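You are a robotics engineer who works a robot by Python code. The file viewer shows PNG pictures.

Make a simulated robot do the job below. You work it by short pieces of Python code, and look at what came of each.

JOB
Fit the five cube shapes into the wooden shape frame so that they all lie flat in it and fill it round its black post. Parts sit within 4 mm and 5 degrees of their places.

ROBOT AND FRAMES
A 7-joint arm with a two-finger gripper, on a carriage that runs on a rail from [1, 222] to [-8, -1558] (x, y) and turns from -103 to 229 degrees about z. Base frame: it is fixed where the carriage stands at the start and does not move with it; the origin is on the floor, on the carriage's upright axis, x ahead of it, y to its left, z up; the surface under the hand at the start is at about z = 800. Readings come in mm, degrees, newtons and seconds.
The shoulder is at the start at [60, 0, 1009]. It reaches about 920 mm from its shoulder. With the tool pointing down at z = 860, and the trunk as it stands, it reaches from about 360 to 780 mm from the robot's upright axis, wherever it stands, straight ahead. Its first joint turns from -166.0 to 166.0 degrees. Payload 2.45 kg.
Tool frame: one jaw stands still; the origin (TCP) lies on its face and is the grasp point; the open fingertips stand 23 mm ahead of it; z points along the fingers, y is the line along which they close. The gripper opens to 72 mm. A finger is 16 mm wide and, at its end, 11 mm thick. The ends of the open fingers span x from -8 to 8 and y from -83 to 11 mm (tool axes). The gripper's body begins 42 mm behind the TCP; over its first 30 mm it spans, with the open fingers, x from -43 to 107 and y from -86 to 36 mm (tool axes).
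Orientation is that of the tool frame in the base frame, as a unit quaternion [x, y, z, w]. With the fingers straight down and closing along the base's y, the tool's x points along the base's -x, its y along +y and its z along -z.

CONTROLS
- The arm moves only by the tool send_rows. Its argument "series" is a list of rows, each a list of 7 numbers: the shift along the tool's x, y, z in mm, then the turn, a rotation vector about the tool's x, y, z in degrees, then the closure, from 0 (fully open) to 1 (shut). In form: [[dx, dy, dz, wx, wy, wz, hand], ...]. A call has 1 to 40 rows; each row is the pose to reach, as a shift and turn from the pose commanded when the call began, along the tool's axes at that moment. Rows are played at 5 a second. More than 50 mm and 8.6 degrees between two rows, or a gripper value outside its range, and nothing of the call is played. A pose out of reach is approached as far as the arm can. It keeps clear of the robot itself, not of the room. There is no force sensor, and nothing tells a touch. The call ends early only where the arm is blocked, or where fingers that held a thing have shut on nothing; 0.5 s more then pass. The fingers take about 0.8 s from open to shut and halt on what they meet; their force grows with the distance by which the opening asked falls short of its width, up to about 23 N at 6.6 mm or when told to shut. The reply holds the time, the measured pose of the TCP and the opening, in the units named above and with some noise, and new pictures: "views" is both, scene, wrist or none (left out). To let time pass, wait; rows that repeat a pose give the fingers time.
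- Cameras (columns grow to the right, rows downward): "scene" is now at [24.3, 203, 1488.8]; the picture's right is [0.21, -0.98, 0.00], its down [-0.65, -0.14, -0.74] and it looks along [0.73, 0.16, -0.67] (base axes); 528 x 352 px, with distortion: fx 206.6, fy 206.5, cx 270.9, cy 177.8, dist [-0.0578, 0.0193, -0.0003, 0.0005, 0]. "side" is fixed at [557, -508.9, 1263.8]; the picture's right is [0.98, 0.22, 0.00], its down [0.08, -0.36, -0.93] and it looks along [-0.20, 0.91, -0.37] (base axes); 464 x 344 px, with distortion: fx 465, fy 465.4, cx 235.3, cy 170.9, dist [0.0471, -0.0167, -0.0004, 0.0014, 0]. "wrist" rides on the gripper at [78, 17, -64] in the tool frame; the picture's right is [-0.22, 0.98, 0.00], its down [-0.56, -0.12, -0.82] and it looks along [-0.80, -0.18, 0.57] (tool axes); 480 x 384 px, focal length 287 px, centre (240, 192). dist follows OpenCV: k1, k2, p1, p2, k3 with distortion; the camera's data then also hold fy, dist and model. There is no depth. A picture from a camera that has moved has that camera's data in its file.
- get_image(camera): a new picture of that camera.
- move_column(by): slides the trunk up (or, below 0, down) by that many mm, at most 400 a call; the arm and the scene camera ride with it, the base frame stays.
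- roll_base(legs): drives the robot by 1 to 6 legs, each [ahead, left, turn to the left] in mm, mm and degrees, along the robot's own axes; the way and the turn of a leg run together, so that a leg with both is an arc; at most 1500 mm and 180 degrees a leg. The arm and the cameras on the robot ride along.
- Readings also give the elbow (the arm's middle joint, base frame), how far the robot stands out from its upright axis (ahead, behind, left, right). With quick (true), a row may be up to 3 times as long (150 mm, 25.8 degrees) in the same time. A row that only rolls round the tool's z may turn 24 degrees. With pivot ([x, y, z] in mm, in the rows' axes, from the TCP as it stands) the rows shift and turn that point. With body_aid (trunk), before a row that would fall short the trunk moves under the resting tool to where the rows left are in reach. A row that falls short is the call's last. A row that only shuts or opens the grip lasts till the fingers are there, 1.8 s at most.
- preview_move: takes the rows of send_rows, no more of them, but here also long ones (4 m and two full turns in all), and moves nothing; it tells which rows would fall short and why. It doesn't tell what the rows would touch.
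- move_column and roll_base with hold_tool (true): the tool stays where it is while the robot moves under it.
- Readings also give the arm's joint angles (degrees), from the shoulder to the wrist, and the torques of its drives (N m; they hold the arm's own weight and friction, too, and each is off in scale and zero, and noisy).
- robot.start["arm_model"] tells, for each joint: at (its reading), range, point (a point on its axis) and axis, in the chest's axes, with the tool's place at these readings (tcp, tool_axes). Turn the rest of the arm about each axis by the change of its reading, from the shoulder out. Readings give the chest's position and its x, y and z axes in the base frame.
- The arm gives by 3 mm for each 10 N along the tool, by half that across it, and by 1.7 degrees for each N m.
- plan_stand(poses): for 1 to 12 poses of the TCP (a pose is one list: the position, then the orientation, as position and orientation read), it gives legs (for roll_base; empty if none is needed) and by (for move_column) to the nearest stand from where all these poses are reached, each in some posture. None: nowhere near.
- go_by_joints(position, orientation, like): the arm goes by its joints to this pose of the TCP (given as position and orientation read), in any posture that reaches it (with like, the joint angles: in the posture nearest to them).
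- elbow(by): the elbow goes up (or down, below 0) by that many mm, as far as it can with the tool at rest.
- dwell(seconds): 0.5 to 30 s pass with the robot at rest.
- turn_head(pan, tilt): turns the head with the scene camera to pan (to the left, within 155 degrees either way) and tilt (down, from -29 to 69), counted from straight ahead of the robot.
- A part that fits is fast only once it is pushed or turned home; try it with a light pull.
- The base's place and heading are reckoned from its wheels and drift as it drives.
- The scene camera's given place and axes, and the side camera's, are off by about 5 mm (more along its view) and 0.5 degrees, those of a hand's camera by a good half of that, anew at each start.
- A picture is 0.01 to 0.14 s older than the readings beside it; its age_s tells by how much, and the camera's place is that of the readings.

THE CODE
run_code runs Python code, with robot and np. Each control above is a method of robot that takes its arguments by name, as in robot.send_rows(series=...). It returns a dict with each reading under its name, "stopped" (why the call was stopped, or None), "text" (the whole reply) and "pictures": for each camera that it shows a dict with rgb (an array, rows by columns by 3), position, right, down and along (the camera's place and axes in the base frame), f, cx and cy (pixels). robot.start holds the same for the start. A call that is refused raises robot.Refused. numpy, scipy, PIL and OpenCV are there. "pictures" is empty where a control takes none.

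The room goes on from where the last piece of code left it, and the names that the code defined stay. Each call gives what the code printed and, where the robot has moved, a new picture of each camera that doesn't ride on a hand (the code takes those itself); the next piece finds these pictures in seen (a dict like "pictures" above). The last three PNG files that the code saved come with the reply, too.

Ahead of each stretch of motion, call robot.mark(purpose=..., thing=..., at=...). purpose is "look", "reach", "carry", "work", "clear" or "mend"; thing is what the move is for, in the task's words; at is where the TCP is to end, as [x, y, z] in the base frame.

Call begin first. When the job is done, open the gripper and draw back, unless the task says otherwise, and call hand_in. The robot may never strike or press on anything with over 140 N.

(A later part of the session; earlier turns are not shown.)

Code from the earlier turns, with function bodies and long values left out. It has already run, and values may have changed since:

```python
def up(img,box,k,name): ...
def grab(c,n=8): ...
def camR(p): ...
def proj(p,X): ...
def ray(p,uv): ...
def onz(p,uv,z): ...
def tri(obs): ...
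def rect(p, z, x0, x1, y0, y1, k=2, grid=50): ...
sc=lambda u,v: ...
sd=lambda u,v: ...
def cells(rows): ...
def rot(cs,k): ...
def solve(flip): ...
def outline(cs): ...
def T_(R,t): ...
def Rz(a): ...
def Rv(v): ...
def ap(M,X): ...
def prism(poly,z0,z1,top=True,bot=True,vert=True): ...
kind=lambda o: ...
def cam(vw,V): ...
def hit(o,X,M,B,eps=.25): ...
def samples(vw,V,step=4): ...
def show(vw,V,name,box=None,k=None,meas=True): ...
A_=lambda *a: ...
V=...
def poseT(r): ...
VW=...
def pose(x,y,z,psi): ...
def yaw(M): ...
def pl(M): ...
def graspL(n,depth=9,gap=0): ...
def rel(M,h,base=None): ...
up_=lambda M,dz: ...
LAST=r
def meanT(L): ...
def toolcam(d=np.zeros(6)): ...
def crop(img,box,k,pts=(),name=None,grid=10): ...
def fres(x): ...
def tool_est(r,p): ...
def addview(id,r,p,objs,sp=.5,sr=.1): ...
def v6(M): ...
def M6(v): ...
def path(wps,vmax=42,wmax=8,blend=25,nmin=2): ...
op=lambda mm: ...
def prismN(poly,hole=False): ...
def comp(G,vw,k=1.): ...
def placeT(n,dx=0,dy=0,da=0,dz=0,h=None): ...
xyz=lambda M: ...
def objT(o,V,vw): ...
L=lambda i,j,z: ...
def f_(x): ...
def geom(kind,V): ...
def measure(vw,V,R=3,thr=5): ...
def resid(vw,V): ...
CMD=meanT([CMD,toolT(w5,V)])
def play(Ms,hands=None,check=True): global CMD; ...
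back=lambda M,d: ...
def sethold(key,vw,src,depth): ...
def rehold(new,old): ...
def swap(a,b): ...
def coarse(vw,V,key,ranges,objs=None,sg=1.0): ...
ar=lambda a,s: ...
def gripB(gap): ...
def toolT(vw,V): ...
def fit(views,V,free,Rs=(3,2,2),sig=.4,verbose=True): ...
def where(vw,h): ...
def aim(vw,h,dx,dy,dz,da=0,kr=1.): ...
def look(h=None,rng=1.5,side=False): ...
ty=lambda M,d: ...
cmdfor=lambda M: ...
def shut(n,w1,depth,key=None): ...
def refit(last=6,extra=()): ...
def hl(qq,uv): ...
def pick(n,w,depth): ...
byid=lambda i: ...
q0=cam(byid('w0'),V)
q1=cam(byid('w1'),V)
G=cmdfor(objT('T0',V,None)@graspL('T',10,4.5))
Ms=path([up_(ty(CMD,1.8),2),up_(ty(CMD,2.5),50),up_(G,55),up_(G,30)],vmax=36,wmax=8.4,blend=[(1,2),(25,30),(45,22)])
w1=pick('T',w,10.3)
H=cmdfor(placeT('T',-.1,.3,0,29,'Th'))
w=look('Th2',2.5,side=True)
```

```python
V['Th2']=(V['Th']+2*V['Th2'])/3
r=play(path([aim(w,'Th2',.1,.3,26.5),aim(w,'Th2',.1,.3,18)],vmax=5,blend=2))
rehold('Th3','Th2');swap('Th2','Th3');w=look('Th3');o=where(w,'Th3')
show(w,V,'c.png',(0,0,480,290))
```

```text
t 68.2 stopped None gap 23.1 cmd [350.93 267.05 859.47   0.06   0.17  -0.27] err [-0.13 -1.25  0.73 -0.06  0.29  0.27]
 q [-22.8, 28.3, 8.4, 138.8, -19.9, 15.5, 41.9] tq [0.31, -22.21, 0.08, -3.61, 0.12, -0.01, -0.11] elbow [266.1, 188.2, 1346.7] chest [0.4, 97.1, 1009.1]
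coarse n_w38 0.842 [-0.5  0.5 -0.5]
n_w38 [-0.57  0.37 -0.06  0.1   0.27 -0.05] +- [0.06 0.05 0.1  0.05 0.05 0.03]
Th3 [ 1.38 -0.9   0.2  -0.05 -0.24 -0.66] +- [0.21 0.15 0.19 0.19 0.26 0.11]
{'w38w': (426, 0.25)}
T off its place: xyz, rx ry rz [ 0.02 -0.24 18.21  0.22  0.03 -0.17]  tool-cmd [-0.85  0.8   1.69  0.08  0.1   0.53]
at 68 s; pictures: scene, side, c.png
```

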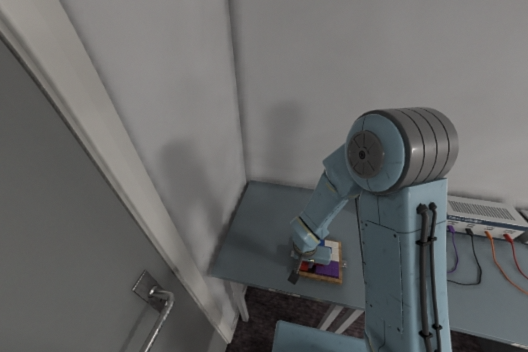

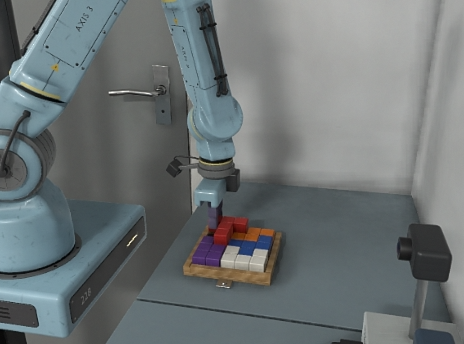

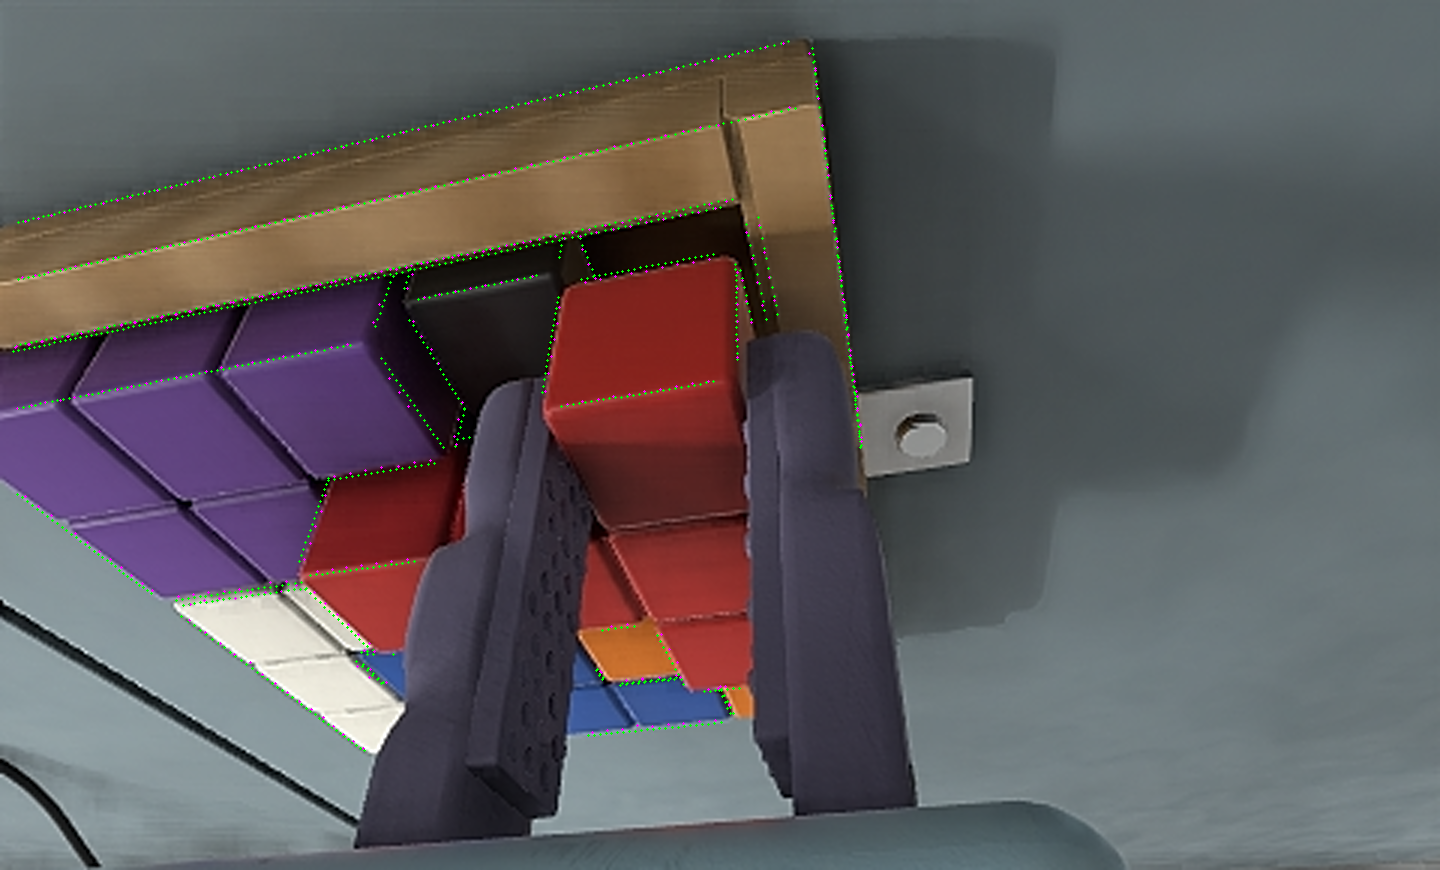

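```python
r=play(path([aim(w,'Th3',.15,.2,16,kr=1),aim(w,'Th3',.15,.2,4,kr=1)],vmax=5,blend=1))
rehold('Th4','Th3');swap('Th3','Th4');w=look('Th4');o=where(w,'Th4')
show(w,V,'c.png',(0,0,480,290))
```

```text
t 69.7 stopped None gap 23.1 cmd [350.97 267.56 845.15   0.23  -0.05  -0.29] err [ 1.13 -0.26  1.45 -0.11 -0.18  0.29]
 q [-25.3, 30.7, 5.8, 139.0, -20.1, 12.6, 43.8] tq [-0.77, -23.67, 0.21, -3.44, 0.17, 0.05, -0.1] elbow [272.5, 208.1, 1337.3] chest [0.4, 97.1, 1009.1]
coarse n_w39 0.851 [ 0.   0.  -0.5]
n_w39 [ 0.13 -0.18 -0.51  0.    0.24  0.04] +- [0.06 0.04 0.1  0.05 0.04 0.03]
Th4 [ 1.21 -0.96  0.27 -0.09 -0.35 -0.83] +- [0.27 0.15 0.2  0.23 0.29 0.12]
{'w39w': (416, 0.3)}
T off its place: xyz, rx ry rz [-0.42 -0.29  3.9  -0.29 -0.17 -0.39]  tool-cmd [-1.19  0.64  1.38 -0.13 -0.15  0.48]
at 70 s; pictures: scene, side, c.png
```

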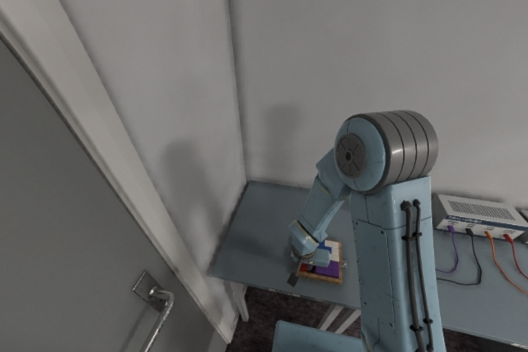

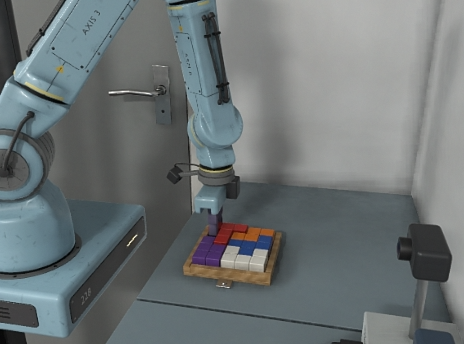

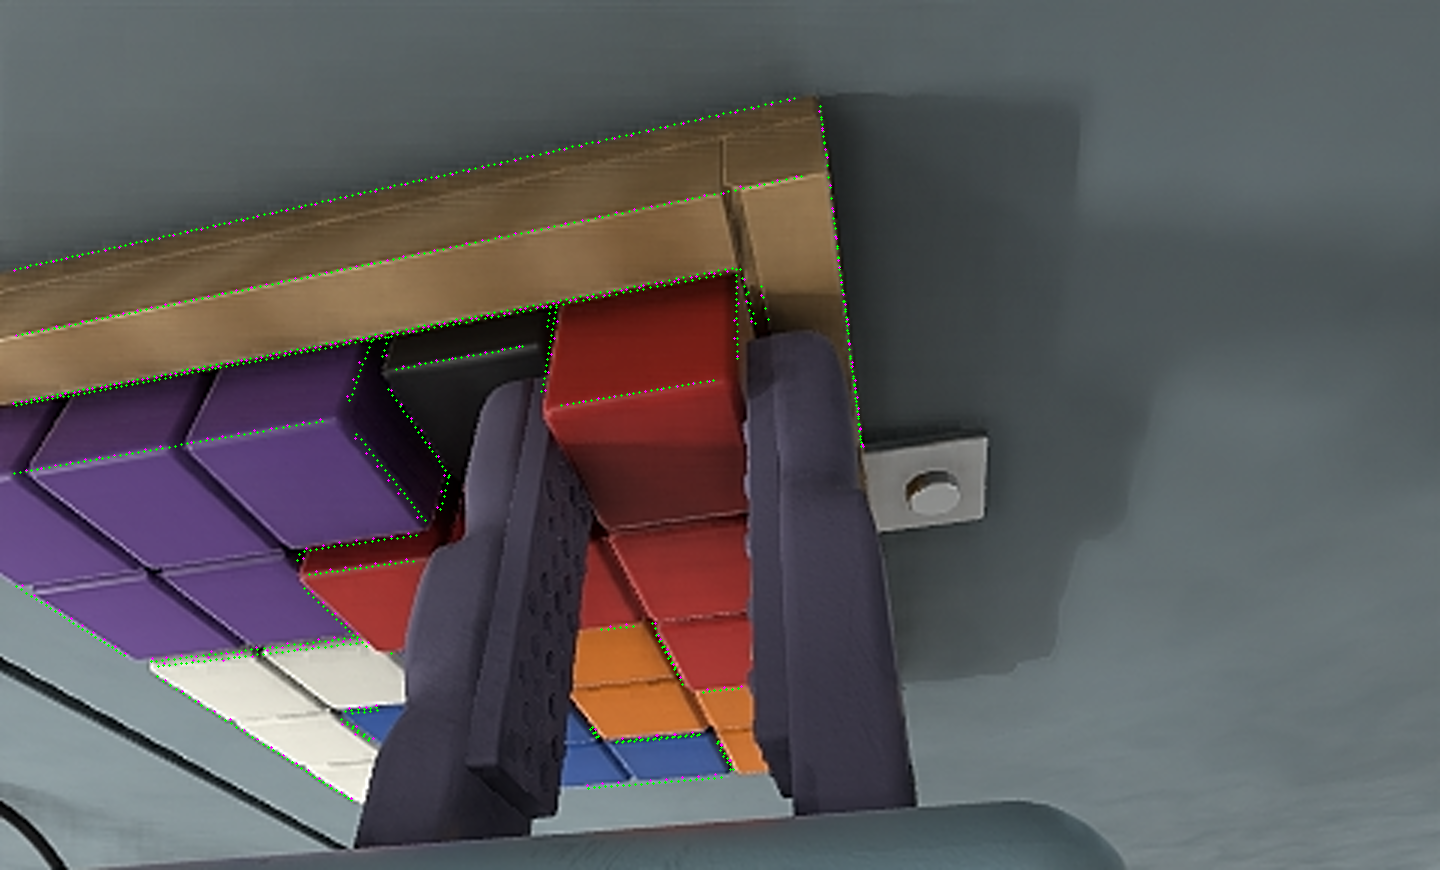

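```python
robot.mark(purpose='clear',thing='red T cube shape',at=[335,268,945])
r=play([CMD],op(30.5))
V['Tf']=A_(o[0],o[1]-.4,o[5]);swap('Th4','Tf');w=look('Tf')
show(w,V,'c.png',(0,0,480,290))
```

```text
t 70.4 stopped None gap 30.7 cmd [350.97 267.56 845.15   0.23  -0.05  -0.29] err [ 1.13 -0.16  1.45 -0.11 -0.18  0.29]
 q [-25.4, 30.7, 5.9, 139.0, -20.1, 12.7, 43.8] tq [-0.76, -23.58, 0.11, -3.07, 0.17, 0.11, -0.06] elbow [272.5, 208.1, 1337.3] chest [0.5, 97.1, 1009.1]
coarse n_w40 0.847 [ 0.5  0.  -0.5]
n_w40 [ 0.36 -0.18 -0.32  0.01  0.26 -0.02] +- [0.06 0.04 0.1  0.05 0.04 0.03]
Tf [-0.17 -0.74  0.17] +- [0.12 0.08 0.13]
{'w40w': (409, 0.3)}
at 70 s; pictures: scene, side, c.png
```

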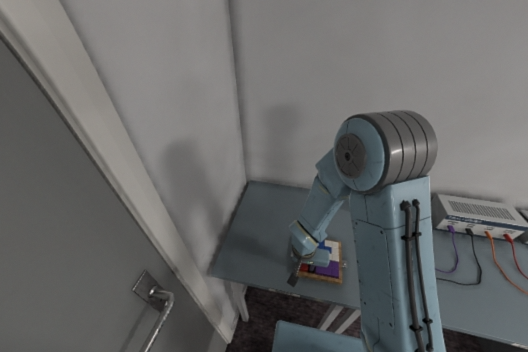

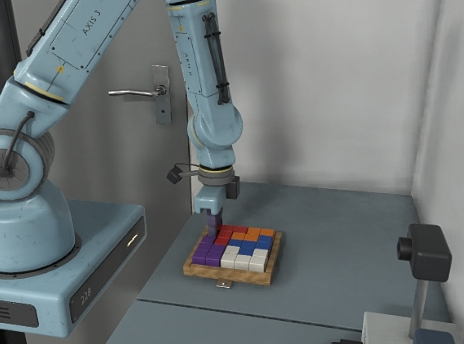

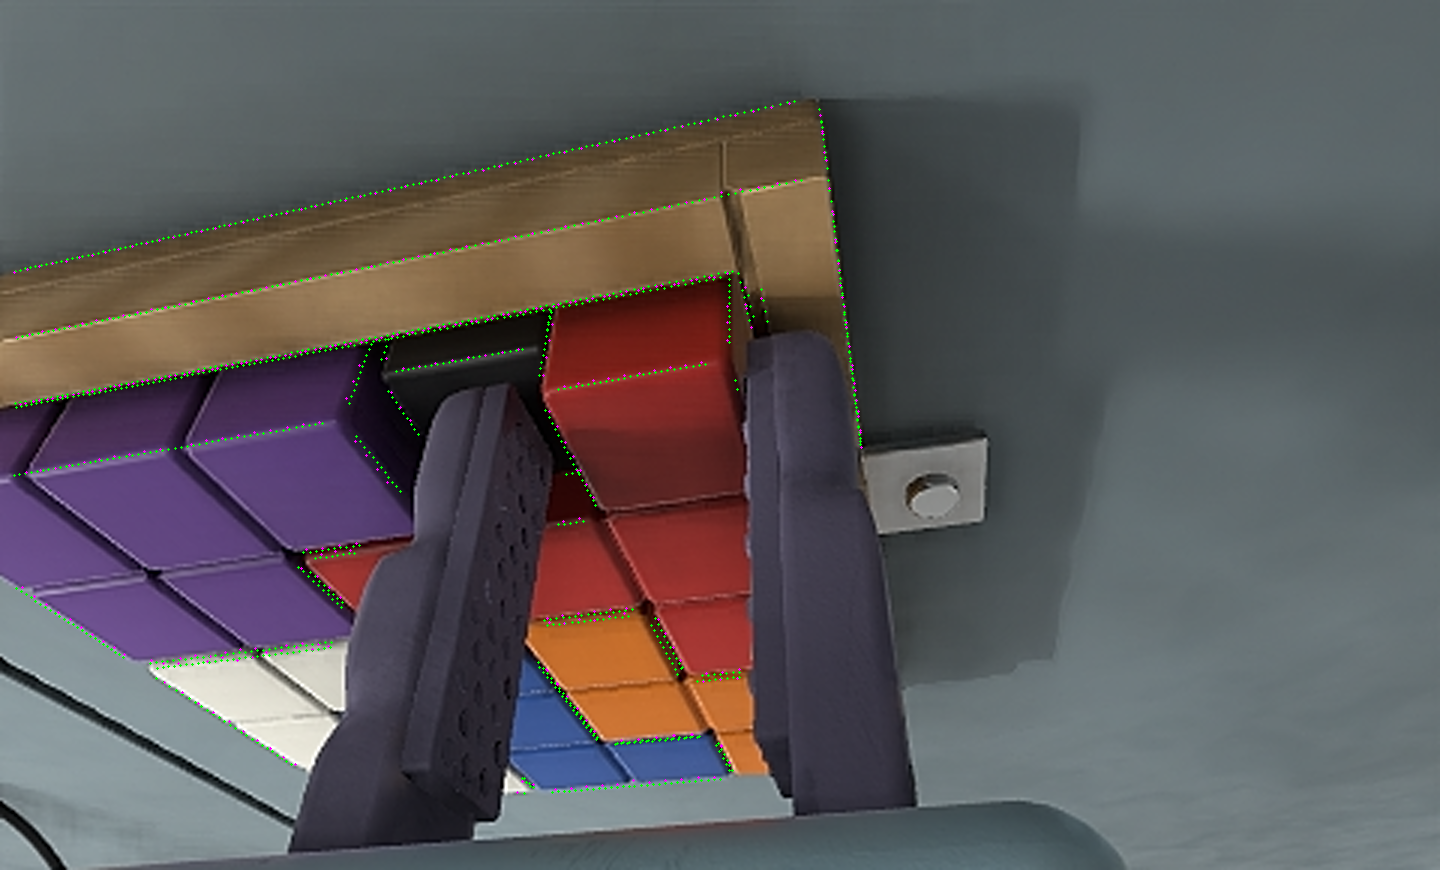

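```python
Ms=path([up_(ty(CMD,1.5),2),up_(ty(CMD,2),40),pose(335,268,960,0)],vmax=30,blend=[(1,2),(15,20)])
zs=np.array([m[2,3] for m in Ms]);print(zs.round())
r=play(Ms,list(op(30.5)*(1-np.clip((zs-890)/55,0,1))))
w=look(None,2,side=True);sdf=VW[-1]
fit([w,sdf],V,['Uf','Ff','Pf','Sf','Tf','n_'+w['id']],Rs=(2,1.5))
# free 6-DOF check of height and tilt
chk=[dict(w),dict(sdf),dict(byid('w40'))]
for n in 'UFPST':
    M=objT(n+'f',V,None);V[n+'t2']=np.r_[M[:3,3],V['frame'][2]+V[n+'f'][2],0,0]
for c in chk: c['objs']=['frame']+[n+'t2' for n in 'UFPST']
fit(chk,V,[n+'t2' for n in 'UFPST'],Rs=(2,1.5),verbose=False)
for n in 'UFPST': print(n,'above floor',round(V[n+'t2'][2]-V['zt'][0]-V['fdim'][2],2),'tilt',V[n+'t2'][4:].round(1))
crop(w['p']['rgb'],(0,0,360,200),4,name='c.png',grid=0);crop(sdf['p']['rgb'],(170,200,360,305),7,name='b.png',grid=0)
```

```text
[851. 871. 897. 922. 943. 956. 960.]
t 72.2 stopped None gap 72.0 cmd [335. 268. 960.  -0.   0.   0.] err [-0.3  -1.5   0.2  -0.    0.23 -0.11]
 q [-14.2, 12.2, 19.2, 137.0, -16.8, 36.4, 30.2] tq [-0.3, -15.95, 0.4, -6.3, 0.19, -0.03, -0.08] elbow [174.4, 140.0, 1399.1] chest [0.3, 97.1, 1009.2]
coarse n_w41 0.87 [-0.5  0.5 -0.5]
n_w41 [-0.5   0.53 -0.2   0.02  0.06 -0.01] +- [0.14 0.15 0.14 0.05 0.06 0.03]
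{'w41w': (449, 0.18)}
Uf [-0.06 -1.05  0.04] +- [0.15 0.14 0.31]
Ff [ 0.02 -0.63  0.6 ] +- [0.18 0.23 0.37]
Pf [-1.08 -0.6  -0.01] +- [0.08 0.12 0.18]
Sf [ 0.59 -1.38 -0.17] +- [0.24 0.14 0.41]
Tf [-0.39 -0.53  0.32] +- [0.11 0.07 0.12]
n_w41 [-0.66  0.81  0.05  0.1   0.1   0.02] +- [0.16 0.17 0.16 0.06 0.06 0.03]
{'w41w': (455, 0.12), 'w41s': (283, 0.21)}
U above floor 0.08 tilt [0.3 0.1]
F above floor -0.28 tilt [-0.3 -0.7]
P above floor 0.33 tilt [ 0.7 -0.6]
S above floor 0.23 tilt [ 0.6 -0. ]
T above floor 0.38 tilt [-0.1  0. ]
at 72 s; pictures: scene, side, c.png, b.png
```

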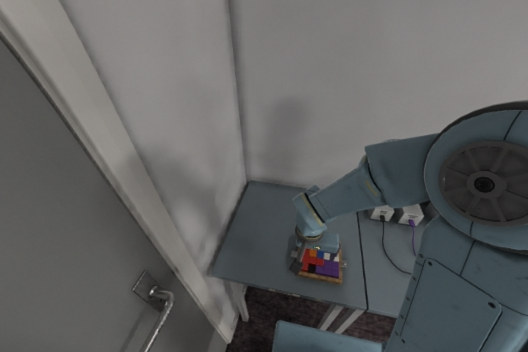

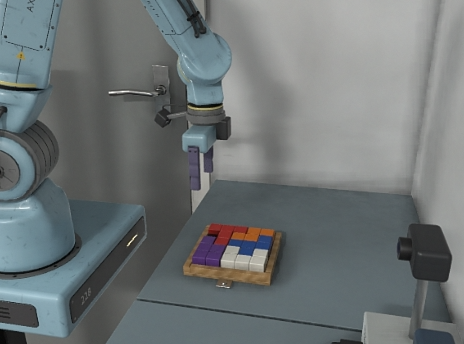

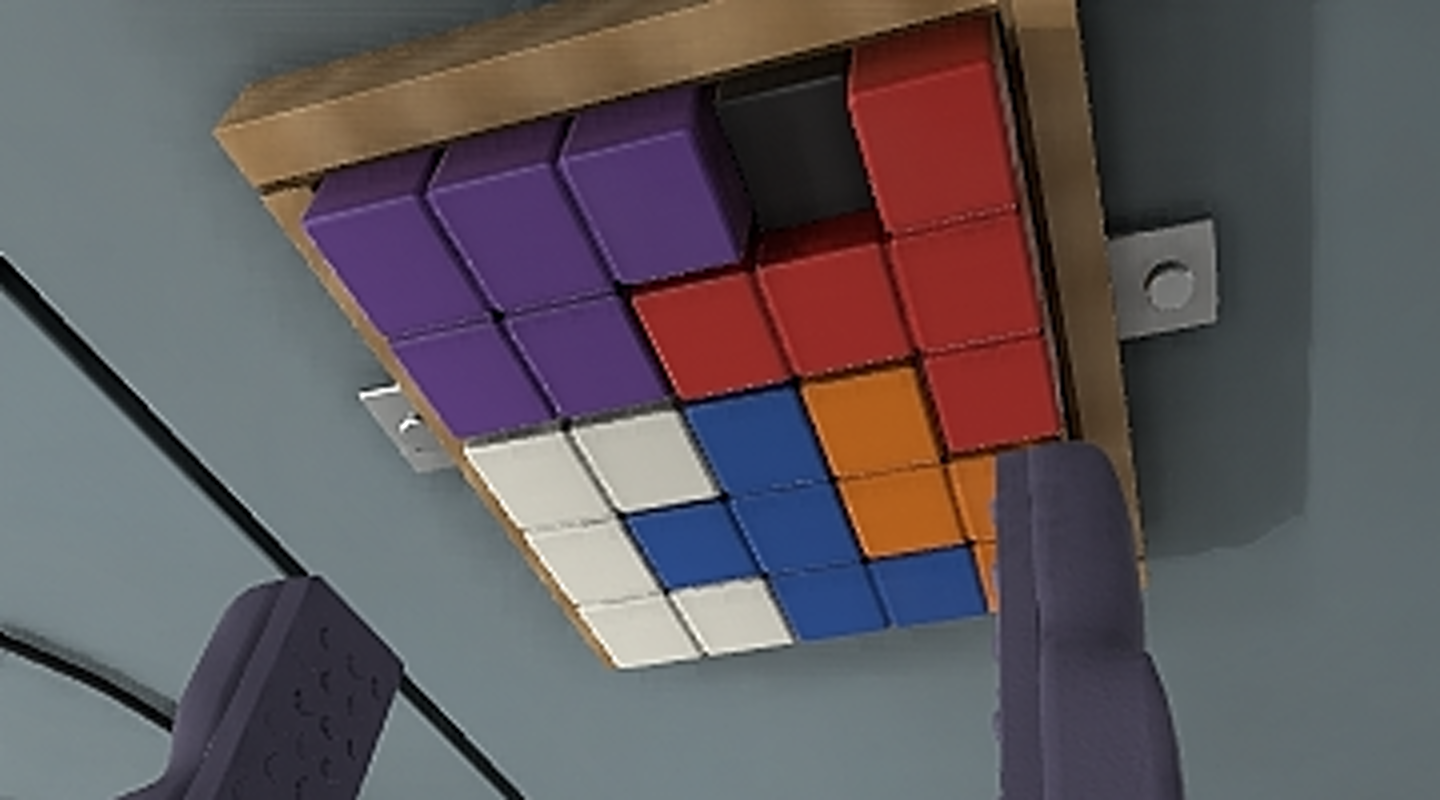

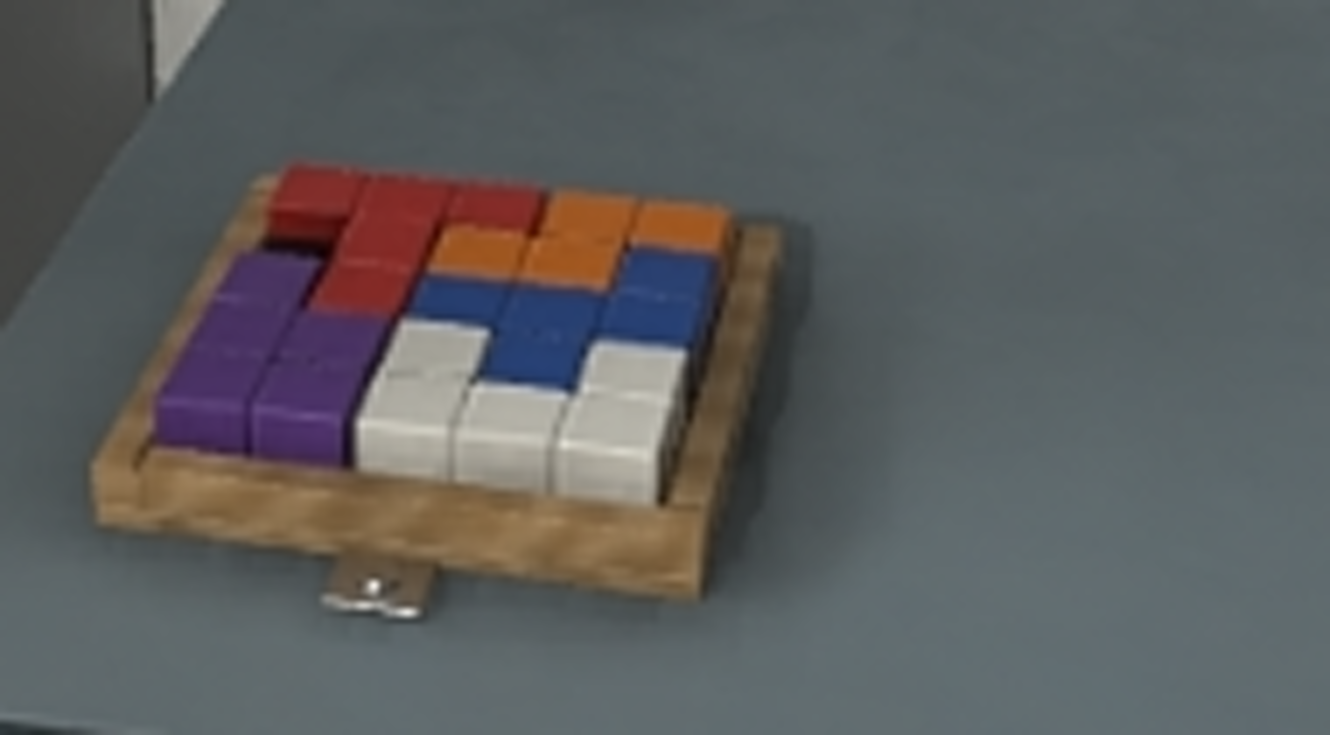

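Request:
hand_in()

```text
Handed in.
```

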